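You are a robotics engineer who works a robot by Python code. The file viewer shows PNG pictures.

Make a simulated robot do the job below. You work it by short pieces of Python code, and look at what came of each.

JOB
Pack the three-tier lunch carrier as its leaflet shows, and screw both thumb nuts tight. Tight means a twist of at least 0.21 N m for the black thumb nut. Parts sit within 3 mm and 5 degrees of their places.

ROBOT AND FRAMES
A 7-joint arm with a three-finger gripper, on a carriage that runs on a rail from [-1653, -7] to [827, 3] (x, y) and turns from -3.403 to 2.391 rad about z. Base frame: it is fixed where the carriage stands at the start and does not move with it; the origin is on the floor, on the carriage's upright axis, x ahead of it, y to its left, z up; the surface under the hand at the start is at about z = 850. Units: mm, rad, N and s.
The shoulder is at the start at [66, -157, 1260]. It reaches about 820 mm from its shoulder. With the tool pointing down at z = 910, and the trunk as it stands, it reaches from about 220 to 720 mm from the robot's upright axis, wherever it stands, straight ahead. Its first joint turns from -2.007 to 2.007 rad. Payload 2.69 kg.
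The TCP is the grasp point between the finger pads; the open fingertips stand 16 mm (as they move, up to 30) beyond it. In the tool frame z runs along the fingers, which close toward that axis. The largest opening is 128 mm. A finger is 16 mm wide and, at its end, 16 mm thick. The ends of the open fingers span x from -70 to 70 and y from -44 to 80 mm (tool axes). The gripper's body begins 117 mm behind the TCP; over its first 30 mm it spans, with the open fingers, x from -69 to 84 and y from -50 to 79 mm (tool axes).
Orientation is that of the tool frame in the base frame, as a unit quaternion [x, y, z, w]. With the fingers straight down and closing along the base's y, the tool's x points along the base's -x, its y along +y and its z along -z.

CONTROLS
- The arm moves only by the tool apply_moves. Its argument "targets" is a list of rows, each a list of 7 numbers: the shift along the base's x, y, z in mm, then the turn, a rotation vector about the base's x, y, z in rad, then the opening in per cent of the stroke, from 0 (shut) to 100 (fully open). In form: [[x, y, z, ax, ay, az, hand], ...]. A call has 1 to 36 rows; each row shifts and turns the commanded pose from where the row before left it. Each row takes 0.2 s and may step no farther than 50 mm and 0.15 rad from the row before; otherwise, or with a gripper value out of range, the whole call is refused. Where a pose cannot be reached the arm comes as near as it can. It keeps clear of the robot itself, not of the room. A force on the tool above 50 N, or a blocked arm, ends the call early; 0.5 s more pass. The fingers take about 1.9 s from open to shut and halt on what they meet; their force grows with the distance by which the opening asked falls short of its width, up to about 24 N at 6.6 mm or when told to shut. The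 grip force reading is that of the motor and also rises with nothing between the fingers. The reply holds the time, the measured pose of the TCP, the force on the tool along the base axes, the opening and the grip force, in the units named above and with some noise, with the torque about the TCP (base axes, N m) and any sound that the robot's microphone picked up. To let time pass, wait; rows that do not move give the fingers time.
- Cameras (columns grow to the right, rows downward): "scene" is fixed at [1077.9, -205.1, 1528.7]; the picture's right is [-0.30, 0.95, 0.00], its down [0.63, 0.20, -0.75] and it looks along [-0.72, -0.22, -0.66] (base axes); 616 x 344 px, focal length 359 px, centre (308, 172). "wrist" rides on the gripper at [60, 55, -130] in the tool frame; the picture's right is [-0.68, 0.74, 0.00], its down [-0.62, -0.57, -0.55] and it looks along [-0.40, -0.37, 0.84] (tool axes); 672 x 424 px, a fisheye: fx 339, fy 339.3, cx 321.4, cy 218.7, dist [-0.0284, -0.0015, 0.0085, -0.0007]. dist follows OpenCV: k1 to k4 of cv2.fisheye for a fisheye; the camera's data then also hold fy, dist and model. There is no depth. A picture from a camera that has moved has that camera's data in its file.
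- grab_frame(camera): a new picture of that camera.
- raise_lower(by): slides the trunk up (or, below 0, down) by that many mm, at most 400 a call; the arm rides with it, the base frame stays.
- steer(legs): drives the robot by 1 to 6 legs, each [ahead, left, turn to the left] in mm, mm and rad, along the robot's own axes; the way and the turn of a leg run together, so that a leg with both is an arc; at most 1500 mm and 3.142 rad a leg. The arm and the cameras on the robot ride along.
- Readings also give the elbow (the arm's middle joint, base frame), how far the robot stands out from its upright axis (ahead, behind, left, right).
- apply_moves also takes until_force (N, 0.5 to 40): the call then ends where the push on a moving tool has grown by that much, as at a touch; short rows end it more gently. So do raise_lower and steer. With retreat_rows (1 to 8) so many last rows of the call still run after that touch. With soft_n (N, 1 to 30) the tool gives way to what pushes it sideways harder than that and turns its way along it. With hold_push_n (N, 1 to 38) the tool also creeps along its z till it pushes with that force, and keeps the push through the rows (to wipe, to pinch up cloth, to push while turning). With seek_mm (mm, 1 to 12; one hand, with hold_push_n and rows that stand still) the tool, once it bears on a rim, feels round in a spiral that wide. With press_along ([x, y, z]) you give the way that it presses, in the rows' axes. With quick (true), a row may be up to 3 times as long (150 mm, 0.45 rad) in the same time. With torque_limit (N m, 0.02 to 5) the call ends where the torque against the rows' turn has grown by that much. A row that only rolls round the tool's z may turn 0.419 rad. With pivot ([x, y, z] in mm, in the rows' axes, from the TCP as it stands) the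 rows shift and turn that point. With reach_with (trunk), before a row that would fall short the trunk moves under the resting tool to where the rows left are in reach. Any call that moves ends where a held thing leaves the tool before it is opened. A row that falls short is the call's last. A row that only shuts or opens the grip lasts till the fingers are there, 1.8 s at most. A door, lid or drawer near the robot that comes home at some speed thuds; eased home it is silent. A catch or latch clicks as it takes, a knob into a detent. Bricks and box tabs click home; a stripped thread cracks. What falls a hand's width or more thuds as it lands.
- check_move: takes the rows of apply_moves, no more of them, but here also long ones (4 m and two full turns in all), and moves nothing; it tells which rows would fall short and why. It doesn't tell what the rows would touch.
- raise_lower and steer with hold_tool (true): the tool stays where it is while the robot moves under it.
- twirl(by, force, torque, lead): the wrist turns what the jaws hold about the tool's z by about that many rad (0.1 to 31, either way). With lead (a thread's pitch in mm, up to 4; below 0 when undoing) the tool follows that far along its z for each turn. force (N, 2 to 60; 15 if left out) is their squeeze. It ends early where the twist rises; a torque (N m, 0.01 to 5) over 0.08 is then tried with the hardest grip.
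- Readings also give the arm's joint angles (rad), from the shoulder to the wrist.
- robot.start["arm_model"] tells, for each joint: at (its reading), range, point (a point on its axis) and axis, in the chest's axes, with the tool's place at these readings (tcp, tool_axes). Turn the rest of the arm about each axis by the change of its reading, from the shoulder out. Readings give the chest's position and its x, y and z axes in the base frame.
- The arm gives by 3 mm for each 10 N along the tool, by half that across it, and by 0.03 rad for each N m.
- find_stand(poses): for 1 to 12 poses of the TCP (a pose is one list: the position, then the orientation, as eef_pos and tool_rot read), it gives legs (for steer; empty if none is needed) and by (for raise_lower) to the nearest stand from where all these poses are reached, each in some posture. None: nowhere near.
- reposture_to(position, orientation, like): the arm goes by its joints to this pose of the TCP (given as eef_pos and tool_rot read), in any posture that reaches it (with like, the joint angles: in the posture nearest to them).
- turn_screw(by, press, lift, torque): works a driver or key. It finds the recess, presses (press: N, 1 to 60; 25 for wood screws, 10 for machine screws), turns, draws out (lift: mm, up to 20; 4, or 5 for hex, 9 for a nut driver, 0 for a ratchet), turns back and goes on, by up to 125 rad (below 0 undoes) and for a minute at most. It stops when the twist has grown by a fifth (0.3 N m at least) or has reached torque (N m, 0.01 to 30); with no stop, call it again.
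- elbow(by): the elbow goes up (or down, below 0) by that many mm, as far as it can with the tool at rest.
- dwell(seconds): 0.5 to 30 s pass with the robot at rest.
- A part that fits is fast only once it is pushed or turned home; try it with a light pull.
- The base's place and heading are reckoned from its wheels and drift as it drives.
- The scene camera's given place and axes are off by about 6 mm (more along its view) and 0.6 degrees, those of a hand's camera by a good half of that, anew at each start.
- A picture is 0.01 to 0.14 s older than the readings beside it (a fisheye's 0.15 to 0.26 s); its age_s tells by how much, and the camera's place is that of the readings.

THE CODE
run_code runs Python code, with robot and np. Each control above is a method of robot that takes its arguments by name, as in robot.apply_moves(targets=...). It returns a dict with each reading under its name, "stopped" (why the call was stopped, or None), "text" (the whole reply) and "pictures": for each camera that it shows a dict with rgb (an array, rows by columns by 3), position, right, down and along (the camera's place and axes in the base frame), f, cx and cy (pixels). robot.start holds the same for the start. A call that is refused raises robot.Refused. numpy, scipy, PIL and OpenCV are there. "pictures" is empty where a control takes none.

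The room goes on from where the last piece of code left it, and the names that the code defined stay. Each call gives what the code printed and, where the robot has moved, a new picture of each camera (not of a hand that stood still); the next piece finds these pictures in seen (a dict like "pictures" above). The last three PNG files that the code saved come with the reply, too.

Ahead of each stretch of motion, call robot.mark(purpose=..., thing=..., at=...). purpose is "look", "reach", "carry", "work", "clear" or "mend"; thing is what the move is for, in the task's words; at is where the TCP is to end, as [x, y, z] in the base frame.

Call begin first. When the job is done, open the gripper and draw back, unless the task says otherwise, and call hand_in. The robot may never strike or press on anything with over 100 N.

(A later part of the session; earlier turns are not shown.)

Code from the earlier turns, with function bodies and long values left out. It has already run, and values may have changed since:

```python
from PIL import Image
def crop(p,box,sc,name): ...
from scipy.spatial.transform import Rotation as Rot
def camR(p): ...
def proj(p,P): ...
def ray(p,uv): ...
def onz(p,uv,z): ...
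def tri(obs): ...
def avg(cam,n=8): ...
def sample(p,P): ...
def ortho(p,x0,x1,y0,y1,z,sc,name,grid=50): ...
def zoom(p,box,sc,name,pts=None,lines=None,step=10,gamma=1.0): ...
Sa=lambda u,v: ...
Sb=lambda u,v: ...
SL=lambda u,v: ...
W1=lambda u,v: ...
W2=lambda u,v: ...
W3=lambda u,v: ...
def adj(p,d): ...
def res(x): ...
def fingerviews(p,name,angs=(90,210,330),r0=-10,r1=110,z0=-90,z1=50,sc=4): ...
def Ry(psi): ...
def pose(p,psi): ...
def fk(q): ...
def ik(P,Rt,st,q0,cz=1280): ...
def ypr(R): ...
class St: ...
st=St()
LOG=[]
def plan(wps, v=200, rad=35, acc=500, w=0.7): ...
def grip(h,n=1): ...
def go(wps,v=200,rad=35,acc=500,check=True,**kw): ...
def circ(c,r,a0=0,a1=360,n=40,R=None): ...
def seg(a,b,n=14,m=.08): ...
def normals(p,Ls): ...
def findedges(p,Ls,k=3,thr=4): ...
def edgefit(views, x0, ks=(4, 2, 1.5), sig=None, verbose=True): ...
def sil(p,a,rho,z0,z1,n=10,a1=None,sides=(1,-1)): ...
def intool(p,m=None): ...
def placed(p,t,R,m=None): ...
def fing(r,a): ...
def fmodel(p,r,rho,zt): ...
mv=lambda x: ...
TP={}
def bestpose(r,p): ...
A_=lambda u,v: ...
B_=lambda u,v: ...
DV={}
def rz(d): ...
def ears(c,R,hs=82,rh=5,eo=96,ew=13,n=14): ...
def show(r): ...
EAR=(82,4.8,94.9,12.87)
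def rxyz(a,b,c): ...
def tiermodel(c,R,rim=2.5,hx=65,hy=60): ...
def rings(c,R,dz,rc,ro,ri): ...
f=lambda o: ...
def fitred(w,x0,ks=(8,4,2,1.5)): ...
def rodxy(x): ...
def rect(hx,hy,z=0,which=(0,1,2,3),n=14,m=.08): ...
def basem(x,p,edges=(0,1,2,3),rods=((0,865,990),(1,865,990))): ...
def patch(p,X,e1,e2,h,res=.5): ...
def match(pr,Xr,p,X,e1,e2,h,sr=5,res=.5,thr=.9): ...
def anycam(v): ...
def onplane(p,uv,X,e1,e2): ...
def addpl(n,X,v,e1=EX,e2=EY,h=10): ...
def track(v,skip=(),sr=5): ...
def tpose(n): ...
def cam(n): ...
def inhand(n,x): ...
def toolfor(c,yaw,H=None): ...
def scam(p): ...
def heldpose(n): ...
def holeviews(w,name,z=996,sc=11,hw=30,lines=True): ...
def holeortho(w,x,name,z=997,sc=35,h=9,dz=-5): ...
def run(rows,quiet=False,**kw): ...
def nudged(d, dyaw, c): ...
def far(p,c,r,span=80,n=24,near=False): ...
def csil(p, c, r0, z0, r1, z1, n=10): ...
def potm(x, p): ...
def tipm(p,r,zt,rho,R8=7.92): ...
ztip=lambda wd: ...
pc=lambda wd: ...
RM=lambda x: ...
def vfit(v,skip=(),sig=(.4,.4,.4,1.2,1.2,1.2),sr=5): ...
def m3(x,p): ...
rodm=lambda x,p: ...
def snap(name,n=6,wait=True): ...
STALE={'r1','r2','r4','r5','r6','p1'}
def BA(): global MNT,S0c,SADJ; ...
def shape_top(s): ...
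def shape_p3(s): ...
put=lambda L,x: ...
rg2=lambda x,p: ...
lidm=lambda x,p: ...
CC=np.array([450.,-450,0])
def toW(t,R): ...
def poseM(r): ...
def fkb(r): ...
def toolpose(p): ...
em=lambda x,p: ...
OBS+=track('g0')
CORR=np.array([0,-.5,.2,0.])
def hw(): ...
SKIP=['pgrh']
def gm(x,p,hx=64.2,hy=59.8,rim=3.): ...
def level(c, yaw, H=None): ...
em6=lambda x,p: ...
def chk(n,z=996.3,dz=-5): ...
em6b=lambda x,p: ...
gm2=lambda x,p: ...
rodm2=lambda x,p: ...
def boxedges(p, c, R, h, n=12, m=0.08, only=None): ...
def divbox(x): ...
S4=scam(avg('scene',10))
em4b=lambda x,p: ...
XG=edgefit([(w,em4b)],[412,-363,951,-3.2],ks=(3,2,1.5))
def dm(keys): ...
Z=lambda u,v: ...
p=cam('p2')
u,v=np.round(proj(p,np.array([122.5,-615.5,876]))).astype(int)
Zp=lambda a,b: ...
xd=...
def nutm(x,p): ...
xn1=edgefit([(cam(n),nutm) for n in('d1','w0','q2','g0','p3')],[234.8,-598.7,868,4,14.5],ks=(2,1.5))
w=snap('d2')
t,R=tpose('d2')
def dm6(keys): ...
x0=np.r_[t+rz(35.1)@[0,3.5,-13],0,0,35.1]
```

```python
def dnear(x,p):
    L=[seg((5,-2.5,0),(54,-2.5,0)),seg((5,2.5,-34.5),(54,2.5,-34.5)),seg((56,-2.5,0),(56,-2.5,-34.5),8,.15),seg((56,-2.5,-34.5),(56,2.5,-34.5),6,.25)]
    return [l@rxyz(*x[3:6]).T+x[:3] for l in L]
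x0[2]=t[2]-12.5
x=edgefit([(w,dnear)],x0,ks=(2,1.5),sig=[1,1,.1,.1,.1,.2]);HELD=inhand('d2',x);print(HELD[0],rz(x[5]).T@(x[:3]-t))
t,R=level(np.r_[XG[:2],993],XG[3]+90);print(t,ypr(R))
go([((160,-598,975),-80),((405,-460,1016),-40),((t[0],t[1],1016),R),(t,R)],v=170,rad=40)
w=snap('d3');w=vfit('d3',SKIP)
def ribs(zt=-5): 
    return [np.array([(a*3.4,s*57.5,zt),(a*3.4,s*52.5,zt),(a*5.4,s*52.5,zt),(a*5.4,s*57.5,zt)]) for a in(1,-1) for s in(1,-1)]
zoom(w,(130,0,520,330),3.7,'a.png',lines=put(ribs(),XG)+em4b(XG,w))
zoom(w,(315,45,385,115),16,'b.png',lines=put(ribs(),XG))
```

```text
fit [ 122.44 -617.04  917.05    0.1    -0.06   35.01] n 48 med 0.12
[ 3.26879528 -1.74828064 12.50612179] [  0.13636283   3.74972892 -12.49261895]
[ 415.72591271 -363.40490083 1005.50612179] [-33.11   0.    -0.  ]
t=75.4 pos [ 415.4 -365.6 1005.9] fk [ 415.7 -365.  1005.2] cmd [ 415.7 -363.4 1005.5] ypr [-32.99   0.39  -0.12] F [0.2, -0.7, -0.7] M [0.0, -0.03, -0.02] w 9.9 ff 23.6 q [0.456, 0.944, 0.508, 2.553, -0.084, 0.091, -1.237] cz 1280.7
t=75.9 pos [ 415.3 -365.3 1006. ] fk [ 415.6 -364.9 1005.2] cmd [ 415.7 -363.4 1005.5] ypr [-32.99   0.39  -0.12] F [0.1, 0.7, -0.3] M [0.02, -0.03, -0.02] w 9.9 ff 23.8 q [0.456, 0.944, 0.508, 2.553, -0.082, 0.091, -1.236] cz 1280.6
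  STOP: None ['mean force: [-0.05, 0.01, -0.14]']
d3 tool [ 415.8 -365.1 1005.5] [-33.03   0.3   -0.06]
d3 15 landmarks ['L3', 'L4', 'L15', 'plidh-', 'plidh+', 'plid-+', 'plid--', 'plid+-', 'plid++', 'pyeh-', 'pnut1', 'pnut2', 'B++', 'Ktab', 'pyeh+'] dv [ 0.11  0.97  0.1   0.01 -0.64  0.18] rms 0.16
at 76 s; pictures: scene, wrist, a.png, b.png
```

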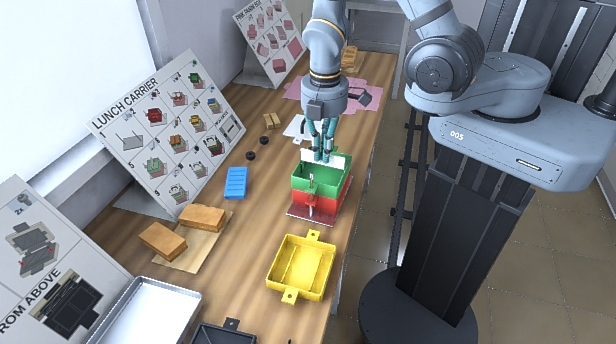

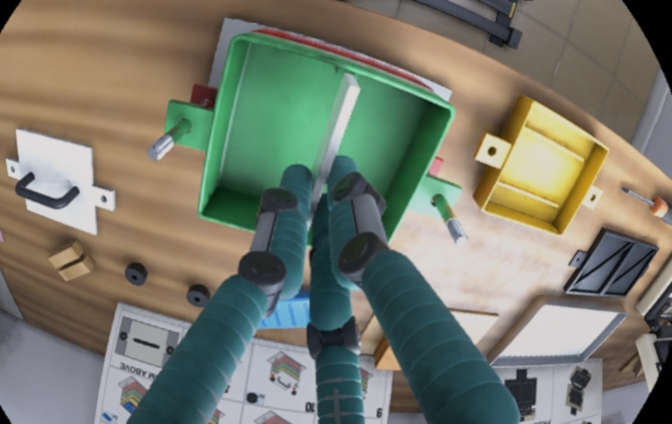

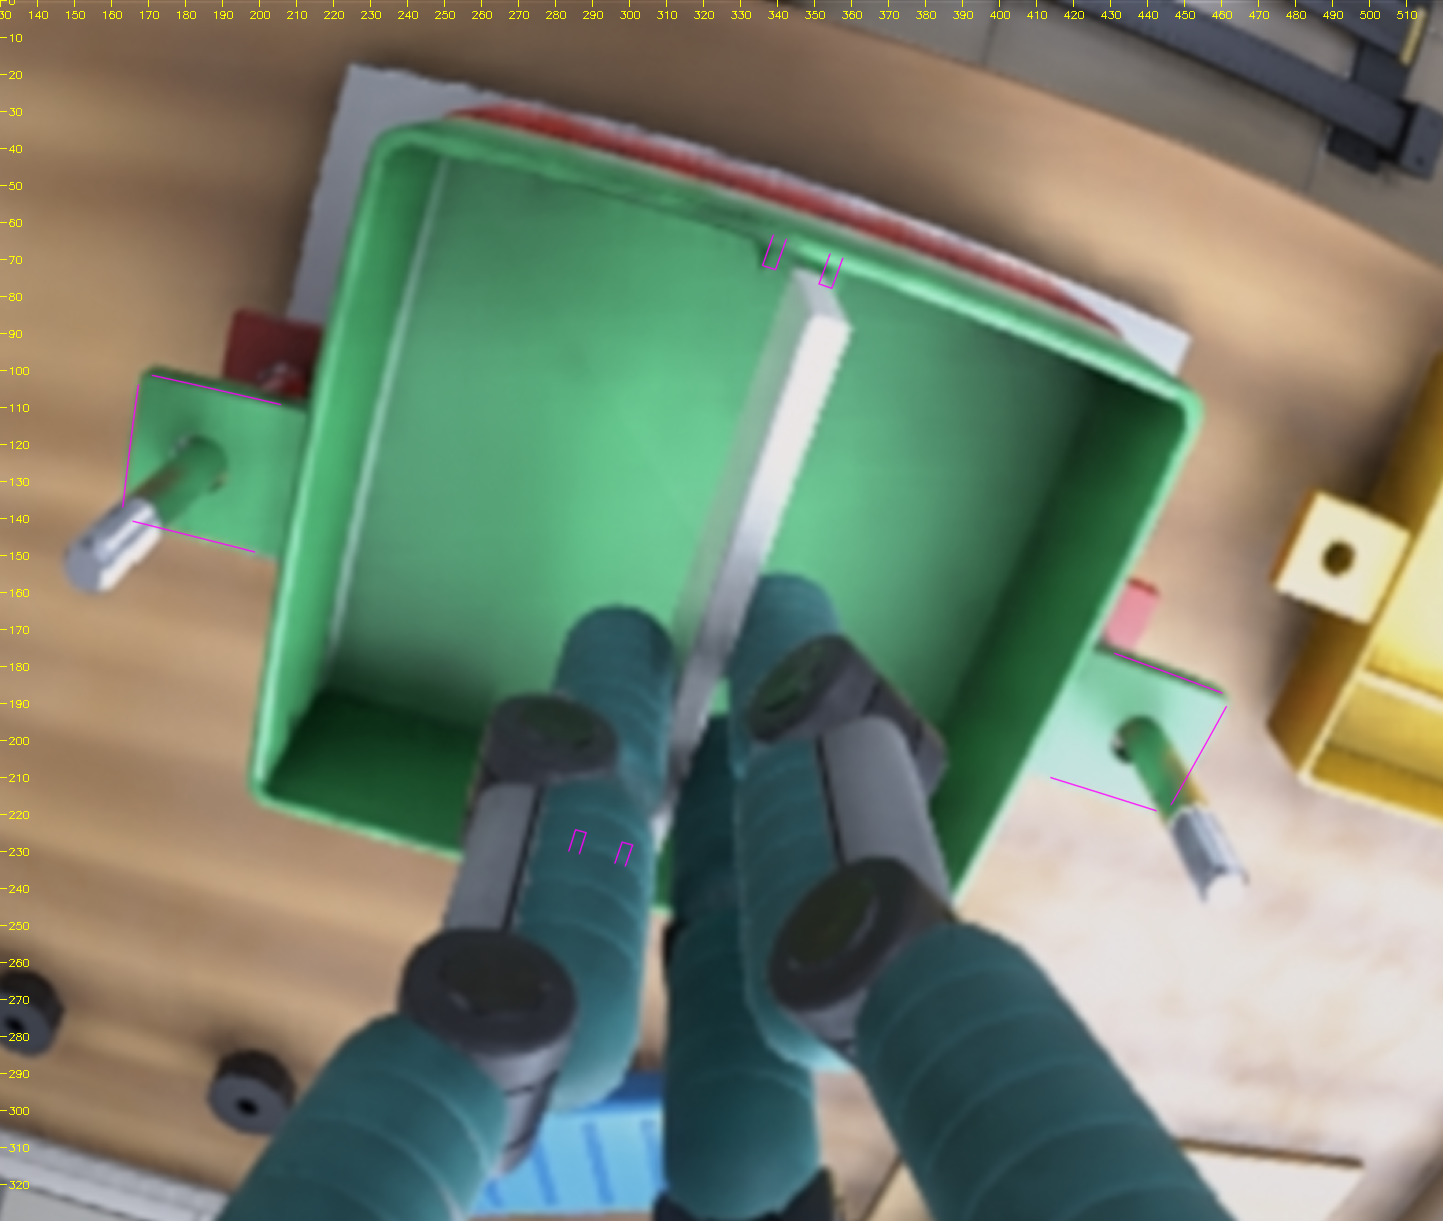

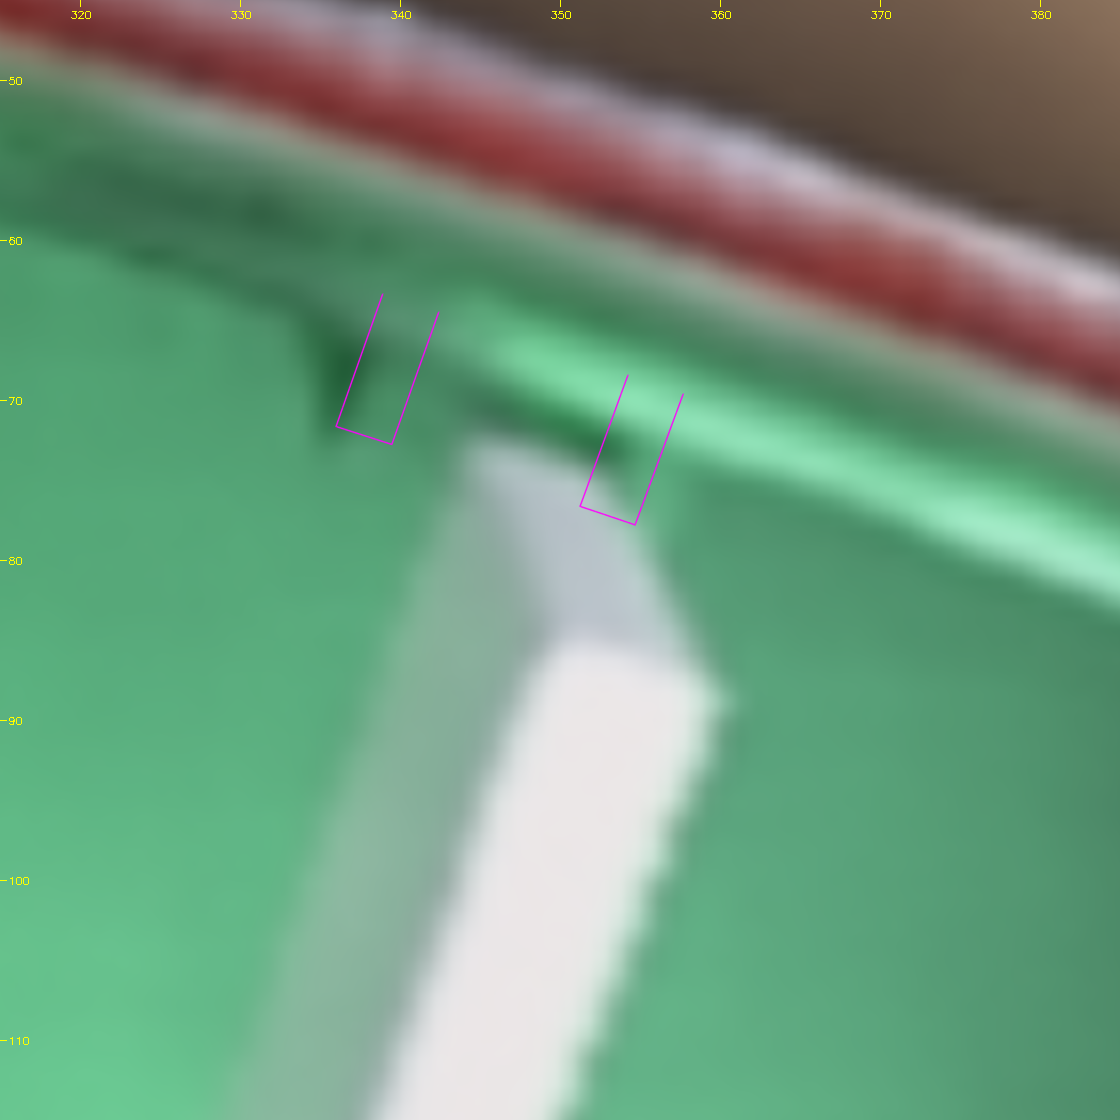

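```python
def gfull(x,p):
    hx,hy,rim=x[4],x[5],x[6]
    E=ears(np.zeros(3),np.eye(3),*EAR)
    L=[E[1],E[3],E[5],E[7],E[2],E[6],seg((-hx,-52,rim),(-hx,-18,rim)),seg((-hx,16,rim),(-hx,52,rim)),seg((hx,-40,rim),(hx,-18,rim),8),seg((hx,16,rim),(hx,52,rim)),seg((-28,-hy,rim),(-58,-hy,rim),10),seg((15,hy-2.3,rim),(56,hy-2.3,rim))]
    return put(L,x)
xg=edgefit([(w,gfull)],np.r_[XG,64.2,59.5,3],ks=(2,1.5),sig=[2,2,.3,1,.5,.5,.5])
x=edgefit([(w,dnear)],heldpose('d3'),ks=(2,1.5),sig=[1,1,.1,.1,.1,.2])
for s in(1,-1):
    q=x[:3]+rxyz(*x[3:])@[s*56,0,-34.5];print(np.round(rz(xg[3]).T@(q-xg[:3]),2))
def local(p,x,x0,x1,y0,y1,z,sc,name,grid=5,gamma=1):
    q=dict(p);Q=rz(x[3]).T;q['position']=Q@(p['position']-x[:3])
    for k in('right','down','along'):q[k]=Q@p[k]
    if gamma!=1:q['rgb']=255*(np.clip(p['rgb'],0,255)/255)**gamma
    return ortho(q,x0,x1,y0,y1,z,sc,name,grid)
local(w,xg,-15,15,45,65,-5,35,'a.png')
xg0=edgefit([(cam('g0'),em)],[634.7,-488.1,887.5,0.1])
Image.fromarray(np.vstack([local(cam('g0'),xg0,-20,20,45,62,-5,30,None),local(cam('g0'),xg0,-20,20,-64,-47,-5,30,None)])).save('b.png')
```

```text
fit [ 411.88 -363.51  951.29   -3.37   64.03   59.2     1.19] n 159 med 0.13
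fit [ 412.34 -363.91  993.11    0.08   -0.04   87.17] n 48 med 0.13
[-0.09 55.65  7.36]
[  0.96 -56.34   7.28]
fit [ 634.69 -488.11  887.5     0.12] n 144 med 0.11
at 76 s; pictures: a.png, b.png
```

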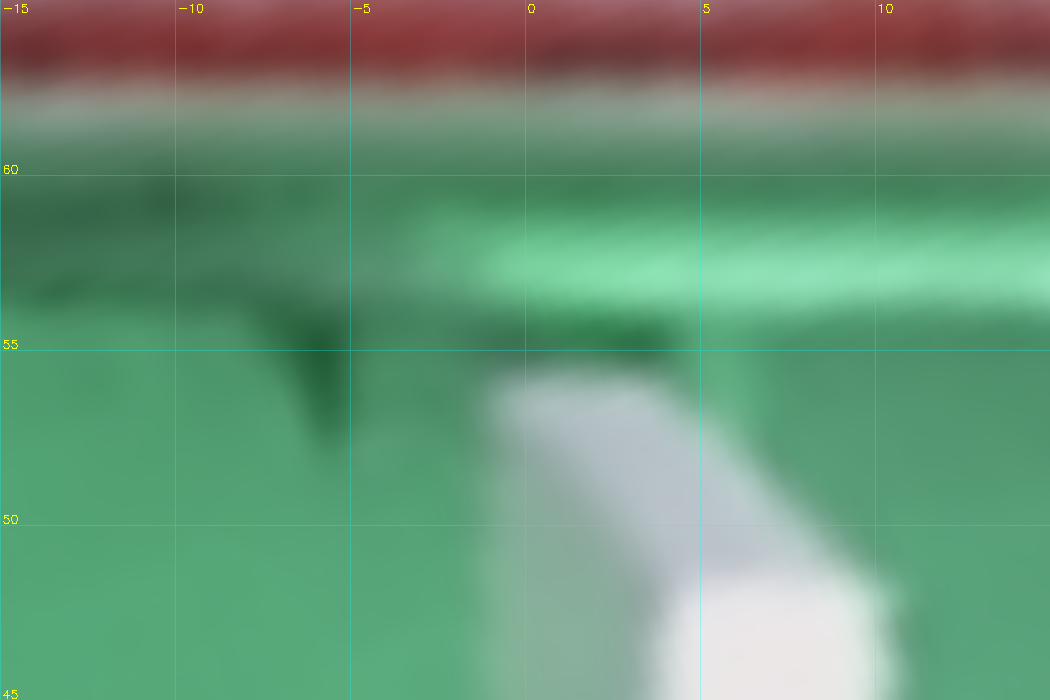

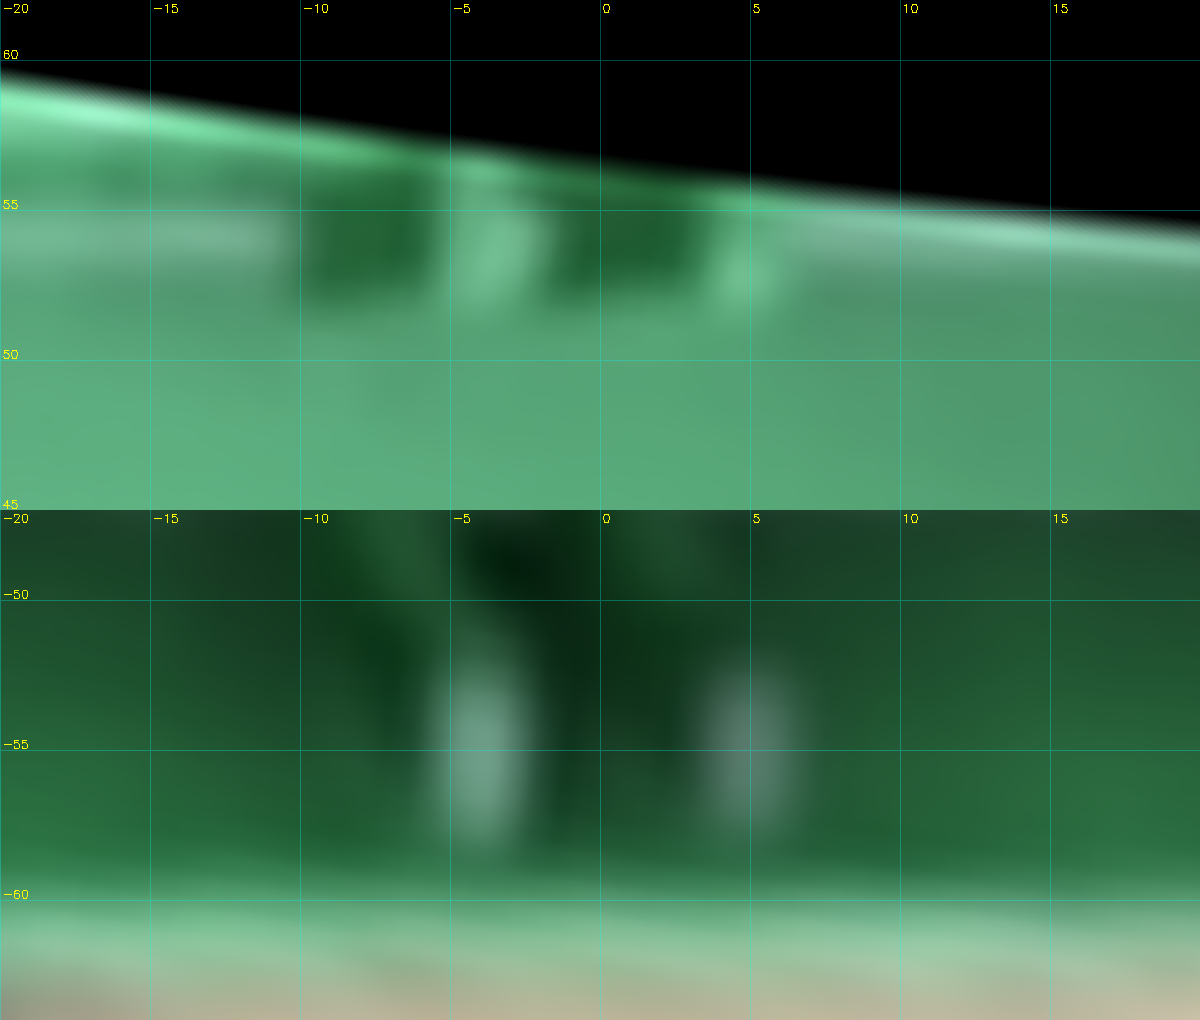

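```python
t,R=nudged((-.1,.35,-2),-.4,x[:3])
rows=plan([(t,R)],v=30)+[[0,0,-2.5,0,0,0,0]]*5+[[0,0,-5,0,0,0,0]]*4+[[0,0,-3,0,0,0,0]]*4
print(robot.check_move(targets=rows)['text'])
run(rows,until_force=4)
w=snap('d4');w=vfit('d4',SKIP)
xg=edgefit([(w,gfull)],xg,ks=(2,1.5),sig=[2,2,.3,1,.5,.5,.5])
x=edgefit([(w,lambda x,p:[dnear(x,p)[0],seg((5,2.5,0),(54,2.5,0))@rxyz(*x[3:6]).T+x[:3]])],heldpose('d4'),ks=(2,1.5),sig=[1,1,.1,.1,.1,.2]);print(rz(xg[3]).T@(x[:3]-xg[:3]))
zoom(w,(290,45,410,175),9,'b.png')
```

```text
every row is in reach
t=79.3 pos [ 414.8 -362.9  963.5] fk [ 415.  -363.3  963.3] cmd [ 415.6 -363.1  963.4] ypr [-33.61   0.18  -0.19] F [0.2, 0.3, 0.1] M [0.0, 0.0, 0.02] w 9.9 ff 24.3 q [0.103, 1.388, 0.726, 2.321, -0.079, 0.108, -1.332] cz 1280.3
  STOP: stopped in row 14: the force on the tool changed by as much as was asked; the commanded pose now lies on the row's line, as far along as the tool got ["stopped in row 14: the force on the tool changed by as much as was asked; the commanded pose now lies on the row's line, as far along as the tool got"]
t=79.8 pos [ 414.8 -362.9  963.5] fk [ 415.  -363.4  963.3] cmd [ 415.6 -363.1  963.4] ypr [-33.61   0.22   0.07] F [1.1, 0.1, -0.1] M [0.02, 0.02, 0.04] w 9.9 ff 24.4 q [0.103, 1.388, 0.726, 2.321, -0.079, 0.108, -1.33] cz 1280.4
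  STOP: None ['mean force: [0.02, -0.17, 0.75]']
d4 tool [ 415.  -363.2  963.3] [-33.54   0.27   0.05]
d4 12 landmarks ['L4', 'L15', 'plidh+', 'plid--', 'plid+-', 'plid++', 'pyeh-', 'pnut1', 'B-+', 'B++', 'Ktab', 'pyeh+'] dv [ 0.37  0.62  0.61 -0.56 -0.34 -0.29] rms 0.18
fit [ 411.98 -363.19  951.47   -3.47   64.15   59.28    1.19] n 152 med 0.08
fit [ 411.65 -362.23  951.42    0.15    0.02   86.21] n 34 med 0.07
[-0.38864897  0.93652201 -0.04804491]
at 80 s; pictures: scene, wrist, b.png
```

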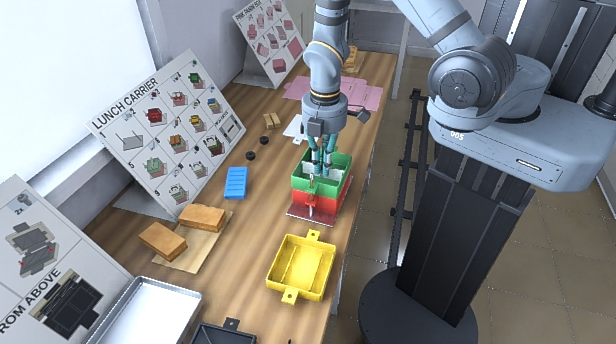

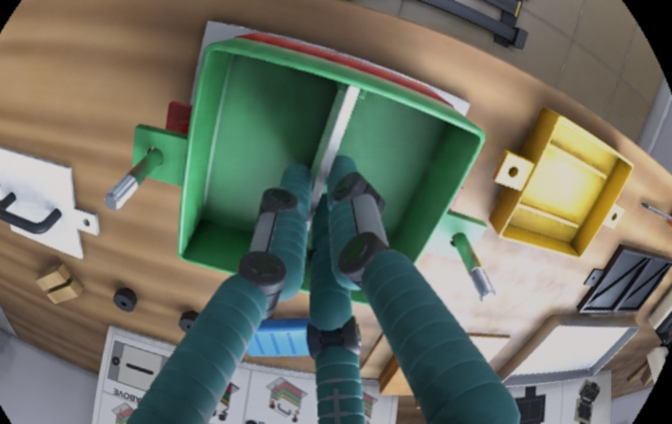

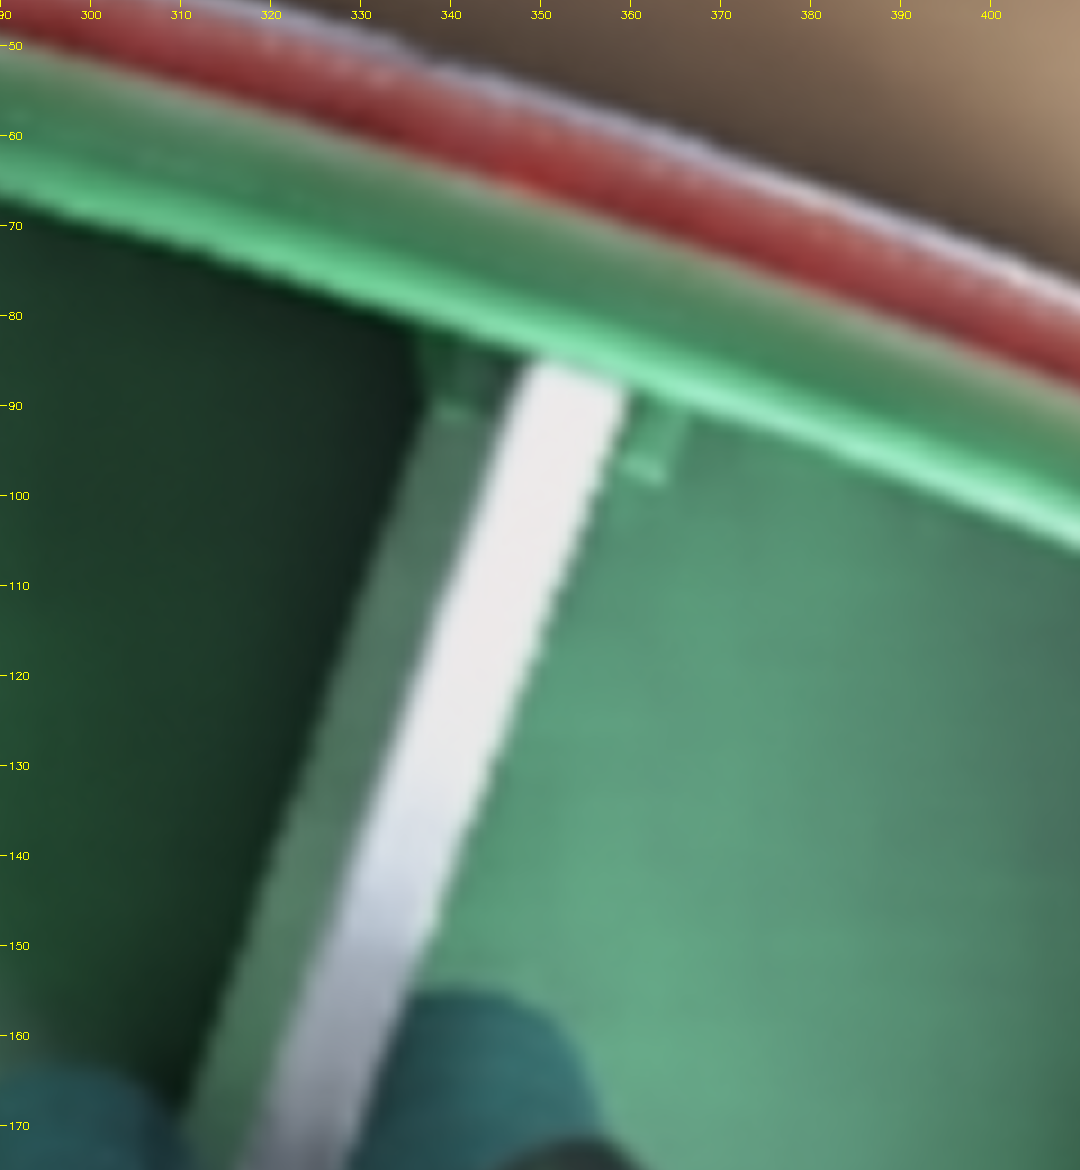

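```python
XG=xg[:4].copy();XGF=xg.copy()
robot.mark(purpose='clear',thing='divider',at=[420,-480,1005])
grip(20)
go([((415.6,-363.1,1000),None,22),((418,-440,1003),-38,40),((420,-490,1005),-42,55)],v=170,rad=20)
w=snap('d5');w=vfit('d5',SKIP)
def sbox(x): return np.r_[x[:2],x[2]-x[6]/2],rz(x[3]),np.array([x[4],x[5],x[6]])/2
def sm(keys=None): return lambda x,p:list(boxedges(p,*sbox(x),only=keys).values())
vs_=[cam(n) for n in('g3','g8','r7')]+[S4]
xs1=edgefit([(p,sm()) for p in vs_],[591.7,-614.4,886,93.2,99,50.5,31],ks=(3,2,1.5))
xs2=edgefit([(p,sm()) for p in vs_],[682.2,-664.2,886,73.4,99,50.5,31],ks=(3,2,1.5))
p=cam('g8');zoom(p,(455,195,635,345),7,'a.png',lines=sm()(xs1,p)+sm()(xs2,p))
S5=scam(avg('scene',8));zoom(S5,(280,135,360,225),11,'b.png')
```

```text
t=80.5 pos [ 415.  -363.4  963.5] fk [ 414.8 -363.7  963.4] cmd [ 415.6 -363.1  963.4] ypr [-33.61   0.22   0.07] F [0.2, 0.1, 0.7] M [-0.03, -0.01, -0.02] w 25.2 ff 0.0 q [0.105, 1.386, 0.726, 2.32, -0.079, 0.11, -1.33] cz 1280.4
  STOP: None ['mean force: [-0.13, 0.03, 0.01]']
t=82.3 pos [ 419.2 -490.9 1005.8] fk [ 420.  -491.7 1005.3] cmd [ 420. -490. 1005.] ypr [-41.94   0.07   0.15] F [0.0, -0.3, 0.1] M [-0.01, 0.02, 0.03] w 70.4 ff 0.0 q [0.3, 1.03, 0.74, 1.874, -0.162, 0.613, -1.199] cz 1280.4
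t=82.8 pos [ 418.9 -490.7 1006. ] fk [ 420.4 -490.9 1005.1] cmd [ 420. -490. 1005.] ypr [-41.94   0.15  -0.07] F [-0.5, -0.3, 0.1] M [0.0, 0.01, 0.03] w 70.4 ff 0.0 q [0.298, 1.033, 0.738, 1.88, -0.157, 0.606, -1.203] cz 1280.4
  STOP: None ['mean force: [-0.11, -0.05, 0.12]']
d5 tool [ 420.1 -491.2 1005. ] [-41.88   0.07  -0.08]
d5 14 landmarks ['L0', 'L1', 'L2', 'L3', 'L5', 'L7', 'L16', 'plidh+', 'plid--', 'plid+-', 'plid++', 'pnut1', 'Dbd1', 'pyeh+'] dv [-0.02  1.1   0.43  0.52 -0.42 -0.42] rms 0.18
fit [ 592.83 -614.36  885.61   93.54   99.1    51.04   28.14] n 416 med 0.14
fit [ 683.36 -665.26  885.52   73.5    98.78   51.26   28.18] n 416 med 0.12
at 83 s; pictures: scene, wrist, a.png, b.png
```

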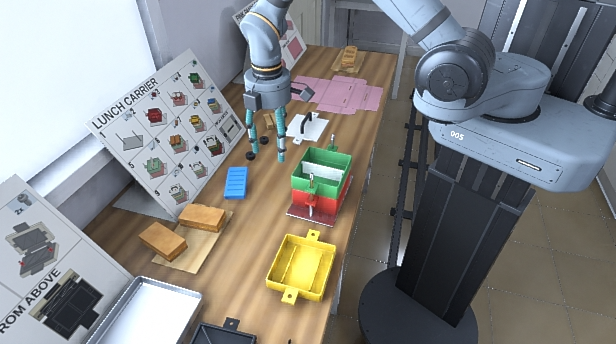

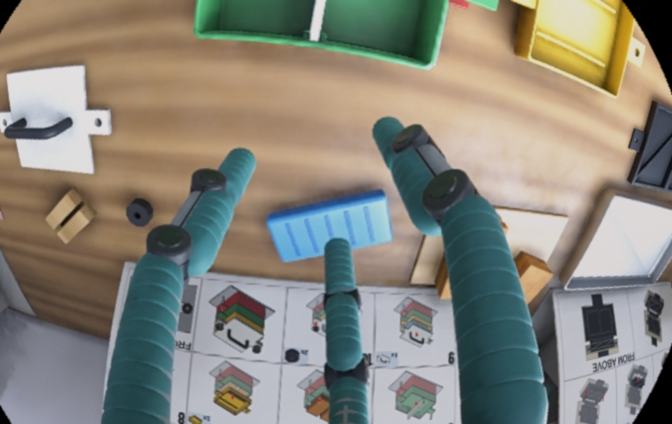

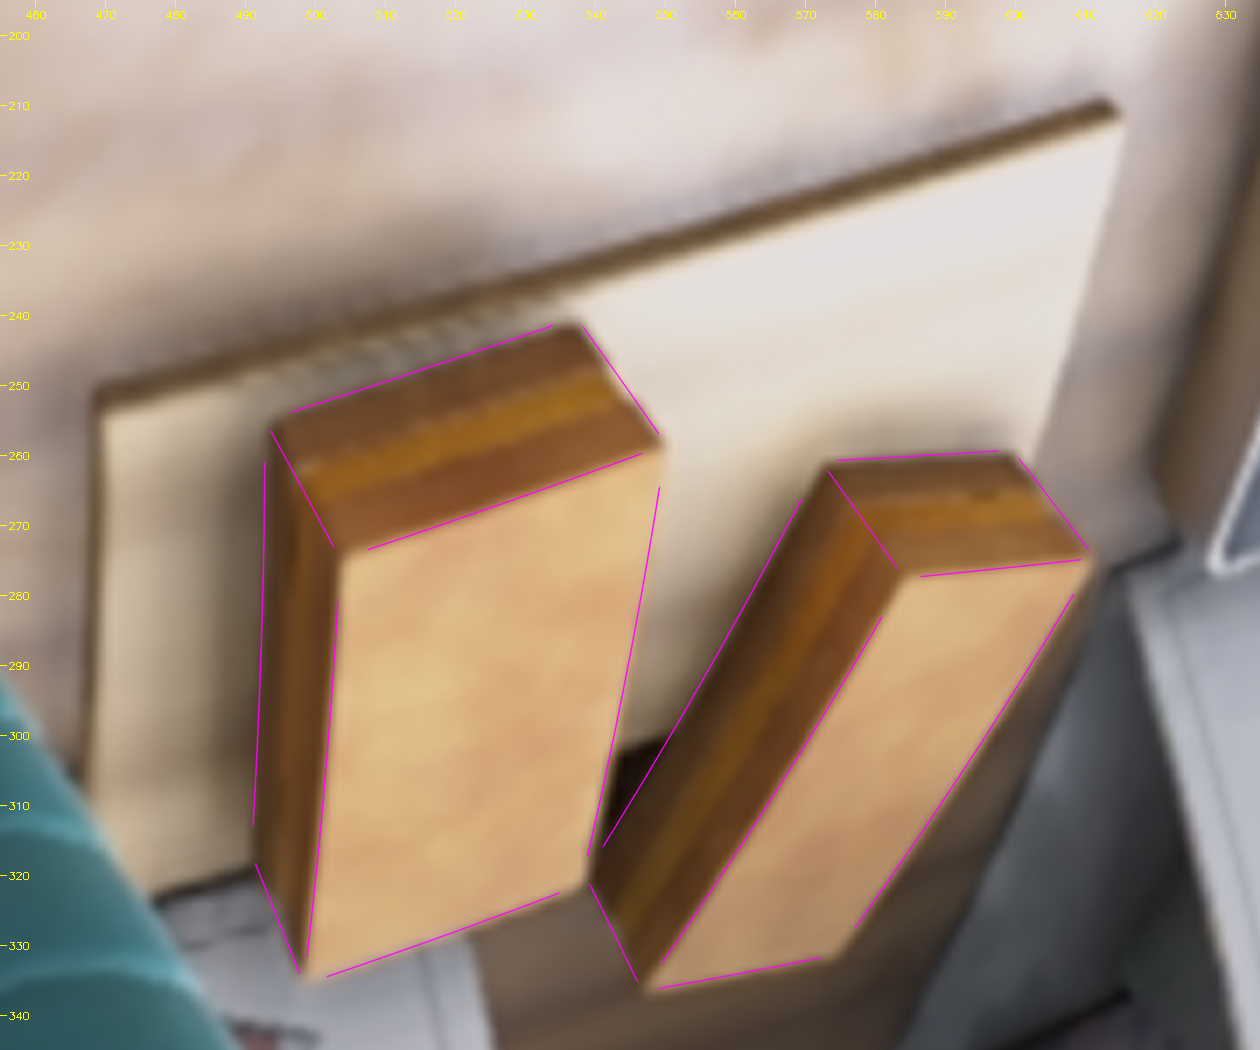

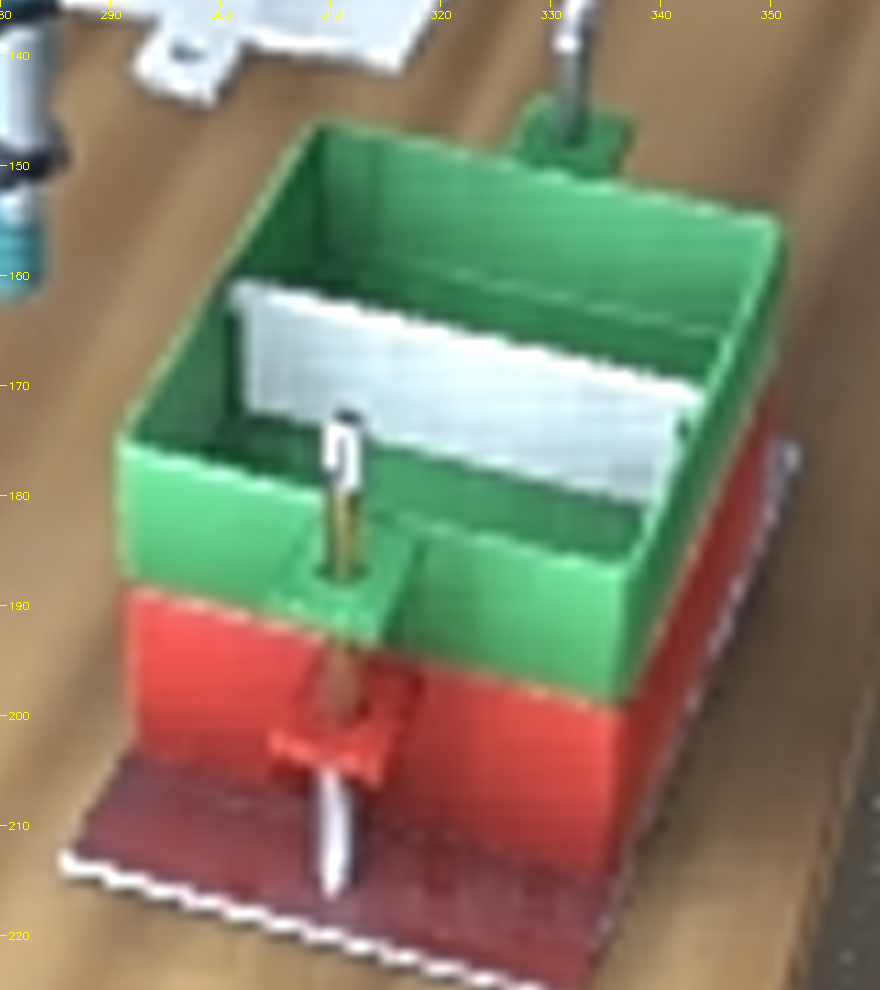

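```python
for v in('g3','g8','d1','d3','d5'): OBS+=track(v,SKIP);STALE.add(v)
robot.mark(purpose='reach',thing='first sandwich',at=[694,-668.5,909])
def drive(dx,th=0.):
    h=st.r['robot x, y, heading'][2];d=rz(-np.degrees(h+th/2))[:2,:2]@np.array([dx,dx*.004])*(1 if th==0 else (th/2)/np.sin(th/2))
    r=robot.steer(legs=[[float(d[0]),float(d[1]),th]]);st.r=r;show(r);print(r['robot x, y, heading'])
off=st.p-TP['d5'][0]
drive(255)
w=snap('s0');st.p=TP['s0'][0]+off*.5;st.R=Ry(ypr(TP['s0'][1])[0])
w=vfit('s0',SKIP,sig=(6,6,.7,1.2,1.2,10),sr=8)
```

```text
t=85.0 pos [ 677.4 -489.4 1005.8] fk [ 677.2 -489.7 1005.4] cmd [ 420. -490. 1005.] ypr [-41.94   0.21   0.08] F [0.5, 0.1, 0.5] M [-0.01, 0.03, 0.0] w 70.4 ff 0.0 q [0.298, 1.033, 0.738, 1.88, -0.157, 0.606, -1.203] cz 1280.7
[584.7, -0.2, -0.45]
t=85.5 pos [ 677.  -489.5 1005.8] fk [ 677.  -489.9 1005.4] cmd [ 420. -490. 1005.] ypr [-41.94   0.15  -0.07] F [0.2, -0.6, -0.6] M [0.01, -0.02, 0.0] w 70.4 ff 0.1 q [0.298, 1.033, 0.738, 1.88, -0.157, 0.606, -1.203] cz 1280.7
  STOP: None ['mean force: [0.22, 0.04, -0.22]']
s0 tool [ 677.1 -489.8 1005.6] [-41.91   0.11  -0.05]
s0 11 landmarks ['L0', 'L1', 'L2', 'L3', 'L4', 'L5', 'L9', 'L16', 'L19', 'pnut2', 'Dbd2'] dv [ 1.37 -0.72  0.01 -0.15  0.27 -6.06] rms 0.36
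at 86 s; pictures: scene, wrist
```

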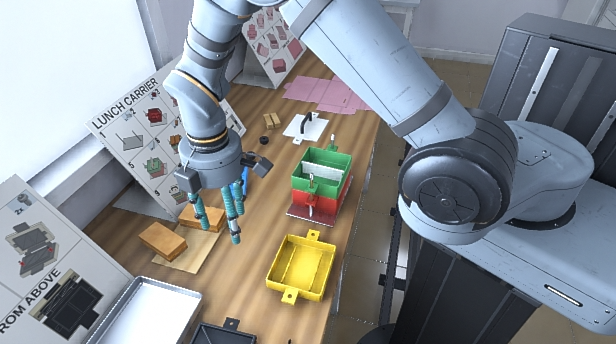

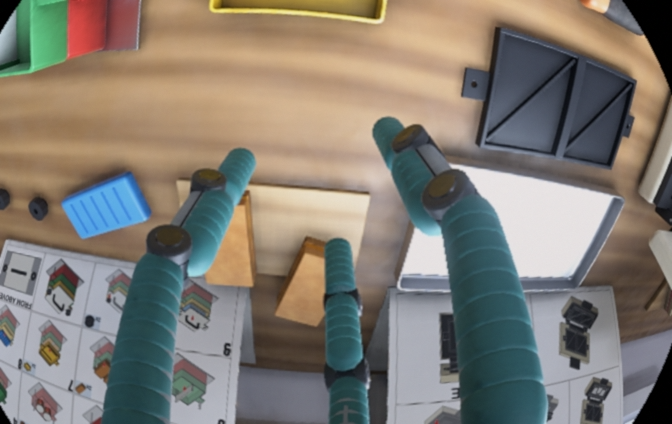

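```python
def recorr(v,gain=1.):
    # fold the landmark offset of view v into the frame correction
    global CORR
    d=DV[v]*gain;a=np.degrees(d[5]*1e-3);c=TP[v][0];f=lambda p:c+rz(a)@(p-c)+d[:3]
    CORR=np.r_[f(CC+CORR[:3])-CC,CORR[3]+a];st.p=f(st.p);st.R=rz(a)@st.R
    TP[v]=(f(TP[v][0]),rz(a)@TP[v][1]);DV[v]=DV[v]-np.r_[d[:3],0,0,d[5]];print('CORR',np.round(CORR,2))
def torob(rows):
    Q=rz(-CORR[3]);return [[float(a) for a in np.r_[Q@np.array(q[:3]),Q@np.array(q[3:6]),q[6]]] for q in rows]
def run(rows,quiet=False,**kw):
    r=robot.apply_moves(targets=torob(rows),**kw)
    Ps=[st.p.copy()];Rs=[st.R.copy()]
    for q in rows:
        for _ in range(50): Ps.append(Ps[-1]+np.array(q[:3])/50);Rs.append(Rot.from_rotvec(np.array(q[3:6])/50).as_matrix()@Rs[-1])
    i=-1
    if r['stopped']:
        m=(poseM(r)[0]+fkb(r)[0])/2;i=np.argmin(np.linalg.norm(np.array(Ps)-m,axis=1))
    st.p,st.R=Ps[i],Rs[i];st.h=rows[-1][6]
    LOG.append((st.p.copy(),st.R.copy(),r)); st.r=r
    if not quiet: show(r)
    return r
recorr('s0',.8)
def slab(c,ang,wd):
    # TCP for a slab of that width centred at c, the lone finger on the side `ang`
    r=(wd+16)/1.5;return np.asarray(c[:2])-(r-8-wd/2)*np.array([np.cos(np.radians(ang)),np.sin(np.radians(ang))]),2*(r-8)
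q,wd=slab(xs2,xs2[3]+90,50.5);print(q,wd)
go([((q[0]-3,q[1]+25,975),-46,pc(wd+17)),((q[0],q[1],935),xs2[3]-120)],v=170,rad=40)
w=snap('s1');w=vfit('s1',SKIP)
zoom(w,(190,40,460,300),4.8,'a.png',lines=sm()(xs2,w))
x=edgefit([(w,lambda x,p:sm()(np.r_[x[:2],xs2[2],x[2:]],p))],np.r_[xs2[:2],xs2[3:]],ks=(3,2,1.5));print(tpose('s1')[0],ypr(tpose('s1')[1]),slab(x,x[2]+90,x[4]))
```

```text
CORR [ 1.29  0.03  0.2  -0.28]
[ 693.98568893 -668.41242488] 72.66666666666667
t=87.6 pos [ 693.23392359 -667.74911465  935.70409119] fk [ 694.3 -669.6  934.9] cmd [ 694.  -668.4  935. ] ypr [-46.54   0.07   0.41] F [-1.6, -0.9, 0.0] M [-0.03, -0.02, 0.0] w 89.1 ff 0.1 q [0.737, 0.391, 1.319, 0.853, -0.312, 1.14, -1.077] cz 1280.1
t=88.1 pos [ 693.03344098 -667.84814355  935.80409119] fk [ 694.5 -668.6  933.9] cmd [ 694.  -668.4  935. ] ypr [-46.69   0.    -0.  ] F [-0.2, 0.5, 0.3] M [0.0, 0.0, -0.01] w 89.1 ff 0.0 q [0.733, 0.396, 1.318, 0.86, -0.309, 1.133, -1.077] cz 1280.1
  STOP: None ['mean force: [-0.06, -0.11, 0.16]']
s1 tool [ 694.  -668.4  934.4] [-46.66   0.03   0.12]
s1 3 landmarks ['L4', 'L8', 'Dbd1'] dv [-0.46  0.5   0.66  0.14  1.41 -0.33] rms 0.8
Traceback (most recent call last):
  File "code61", line 30, in <module>
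    x=edgefit([(w,lambda x,p:sm()(np.r_[x[:2],xs2[2],x[2:]],p))],np.r_[xs2[:2],xs2[3:]],ks=(3,2,1.5));print(tpose('s1')[0],ypr(tpose('s1')[1]),slab(x,x[2]+90,x[4]))
  File "code12", line 31, in edgefit
    o=least_squares(res,x,loss='cauchy',f_scale=.5,diff_step=None);x=o.x
  File "code12", line 28, in res
    e=[(((proj(pic(p,y),np.concatenate(f(y,pic(p,y))))-Q)*N).sum(1))[ok] for (p,f),(Q,N,ok) in zip(views,E)]
          ~~~~~~~~~~~~~~~~~~~~~~~~~~~~~~~~~~~~~~~~~~~~^~
ValueError: operands could not be broadcast together with shapes (108,2) (84,2)
at 88 s; pictures: scene, wrist, a.png
```

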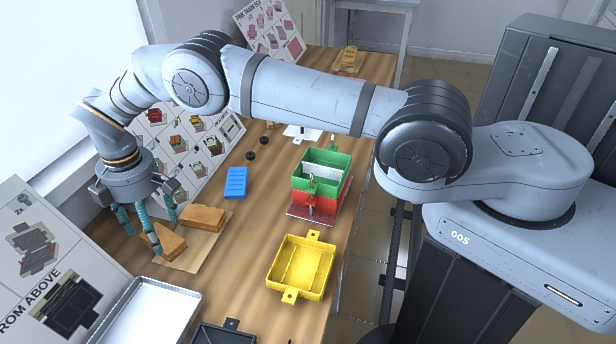

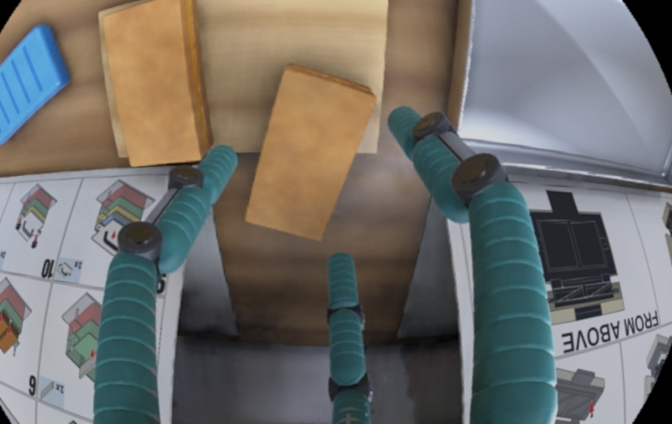

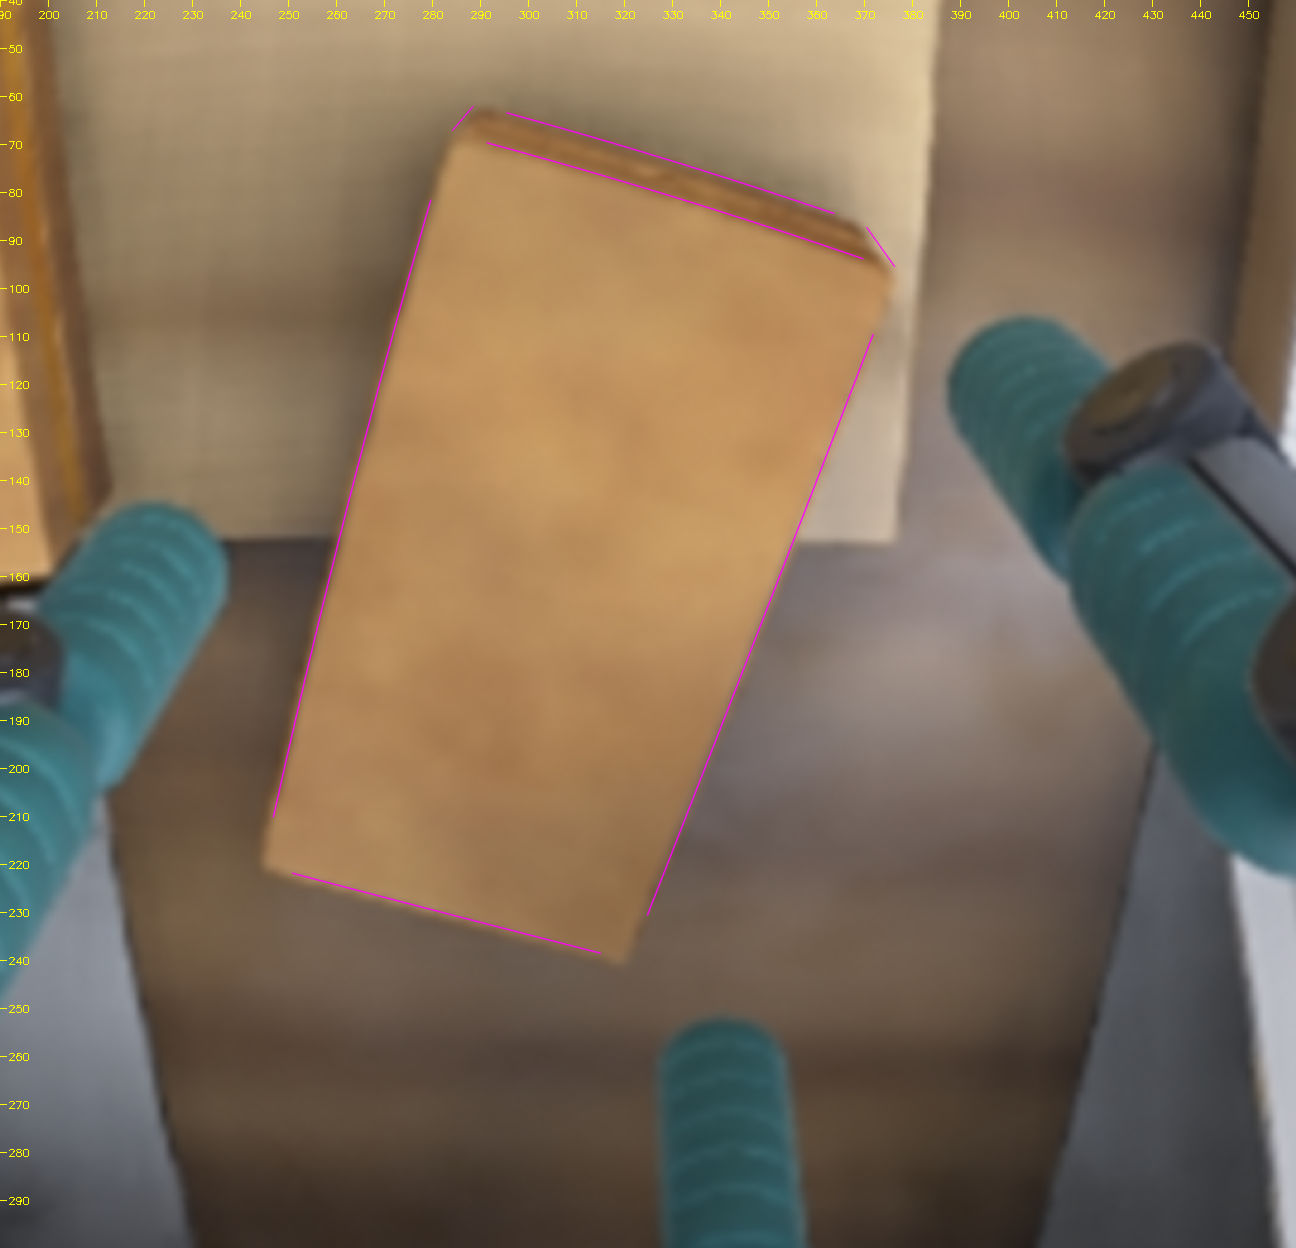

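```python
TOP=['x+z+','x-z+','y+z+','y-z+']
x=edgefit([(w,sm(TOP+['x+z-']))]+[(p,sm()) for p in vs_[:2]],xs2,ks=(3,2,1.5));print(tpose('s1')[0],ypr(tpose('s1')[1]),slab(x,x[3]+90,x[5]))
xs2=x;q,wd=slab(x,x[3]+90,x[5]);e=st.p-tpose('s1')[0]
go([((q[0]+e[0],q[1]+e[1],xs2[2]-6.5+ztip(wd)),xs2[3]-120)],v=60)
grip(pc(wd-4.8))
w=snap('s2');t,R=tpose('s2')
x=edgefit([(w,lambda x,p:sm(['x+z+','x+z-','y+z+','y-z+'])(np.r_[x,xs2[4:]],p))],xs2[:4],ks=(3,2,1.5));print(rz(x[3]).T@(x[:3]-t))
zoom(w,(190,40,460,300),4.8,'a.png',lines=sm()(np.r_[x,xs2[4:]],w))
```

```text
fit [ 683.24 -665.59  885.55   73.35   99.13   51.18   28.27] n 267 med 0.12
[ 693.52334028 -667.89346374  935.0357538 ] [-46.68   0.11   0.13] (array([ 693.96602278, -668.79357932]), np.float64(73.57251039448325))
t=89.0 pos [ 694.63536202 -667.45590767  905.90409119] fk [ 694.2 -670.4  905.4] cmd [ 694.4 -669.3  906.7] ypr [-46.69   0.06   0.15] F [-0.4, -0.1, -0.2] M [-0.01, 0.02, 0.0] w 89.1 ff 0.0 q [0.757, 0.365, 1.401, 0.798, -0.302, 1.107, -1.059] cz 1280.1
t=90.2 pos [ 694.23245694 -668.05396076  905.70409119] fk [ 695.  -669.6  905.4] cmd [ 694.4 -669.3  906.7] ypr [-46.69   0.    -0.  ] F [-0.3, -0.3, 0.5] M [-0.02, -0.02, 0.01] w 73.2 ff 14.1 q [0.754, 0.368, 1.4, 0.801, -0.3, 1.105, -1.059] cz 1280.1
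  STOP: None ['mean force: [-0.15, 0.06, 0.17]']
t=90.7 pos [ 694.23245694 -668.05396076  905.70409119] fk [ 695.  -669.6  905.4] cmd [ 694.4 -669.3  906.7] ypr [-46.69   0.    -0.  ] F [0.4, 0.1, -0.5] M [0.0, 0.01, 0.01] w 73.2 ff 14.2 q [0.754, 0.368, 1.4, 0.801, -0.3, 1.105, -1.059] cz 1280.1
  STOP: None ['mean force: [-0.39, -0.06, 0.06]']
s2 tool [ 694.5 -669.   905.7] [-46.68   0.03   0.12]
fit [ 683.36 -665.93  884.46   73.14] n 47 med 0.14
[ -0.25868258  11.51035239 -21.19883978]
at 91 s; pictures: scene, wrist, a.png
```

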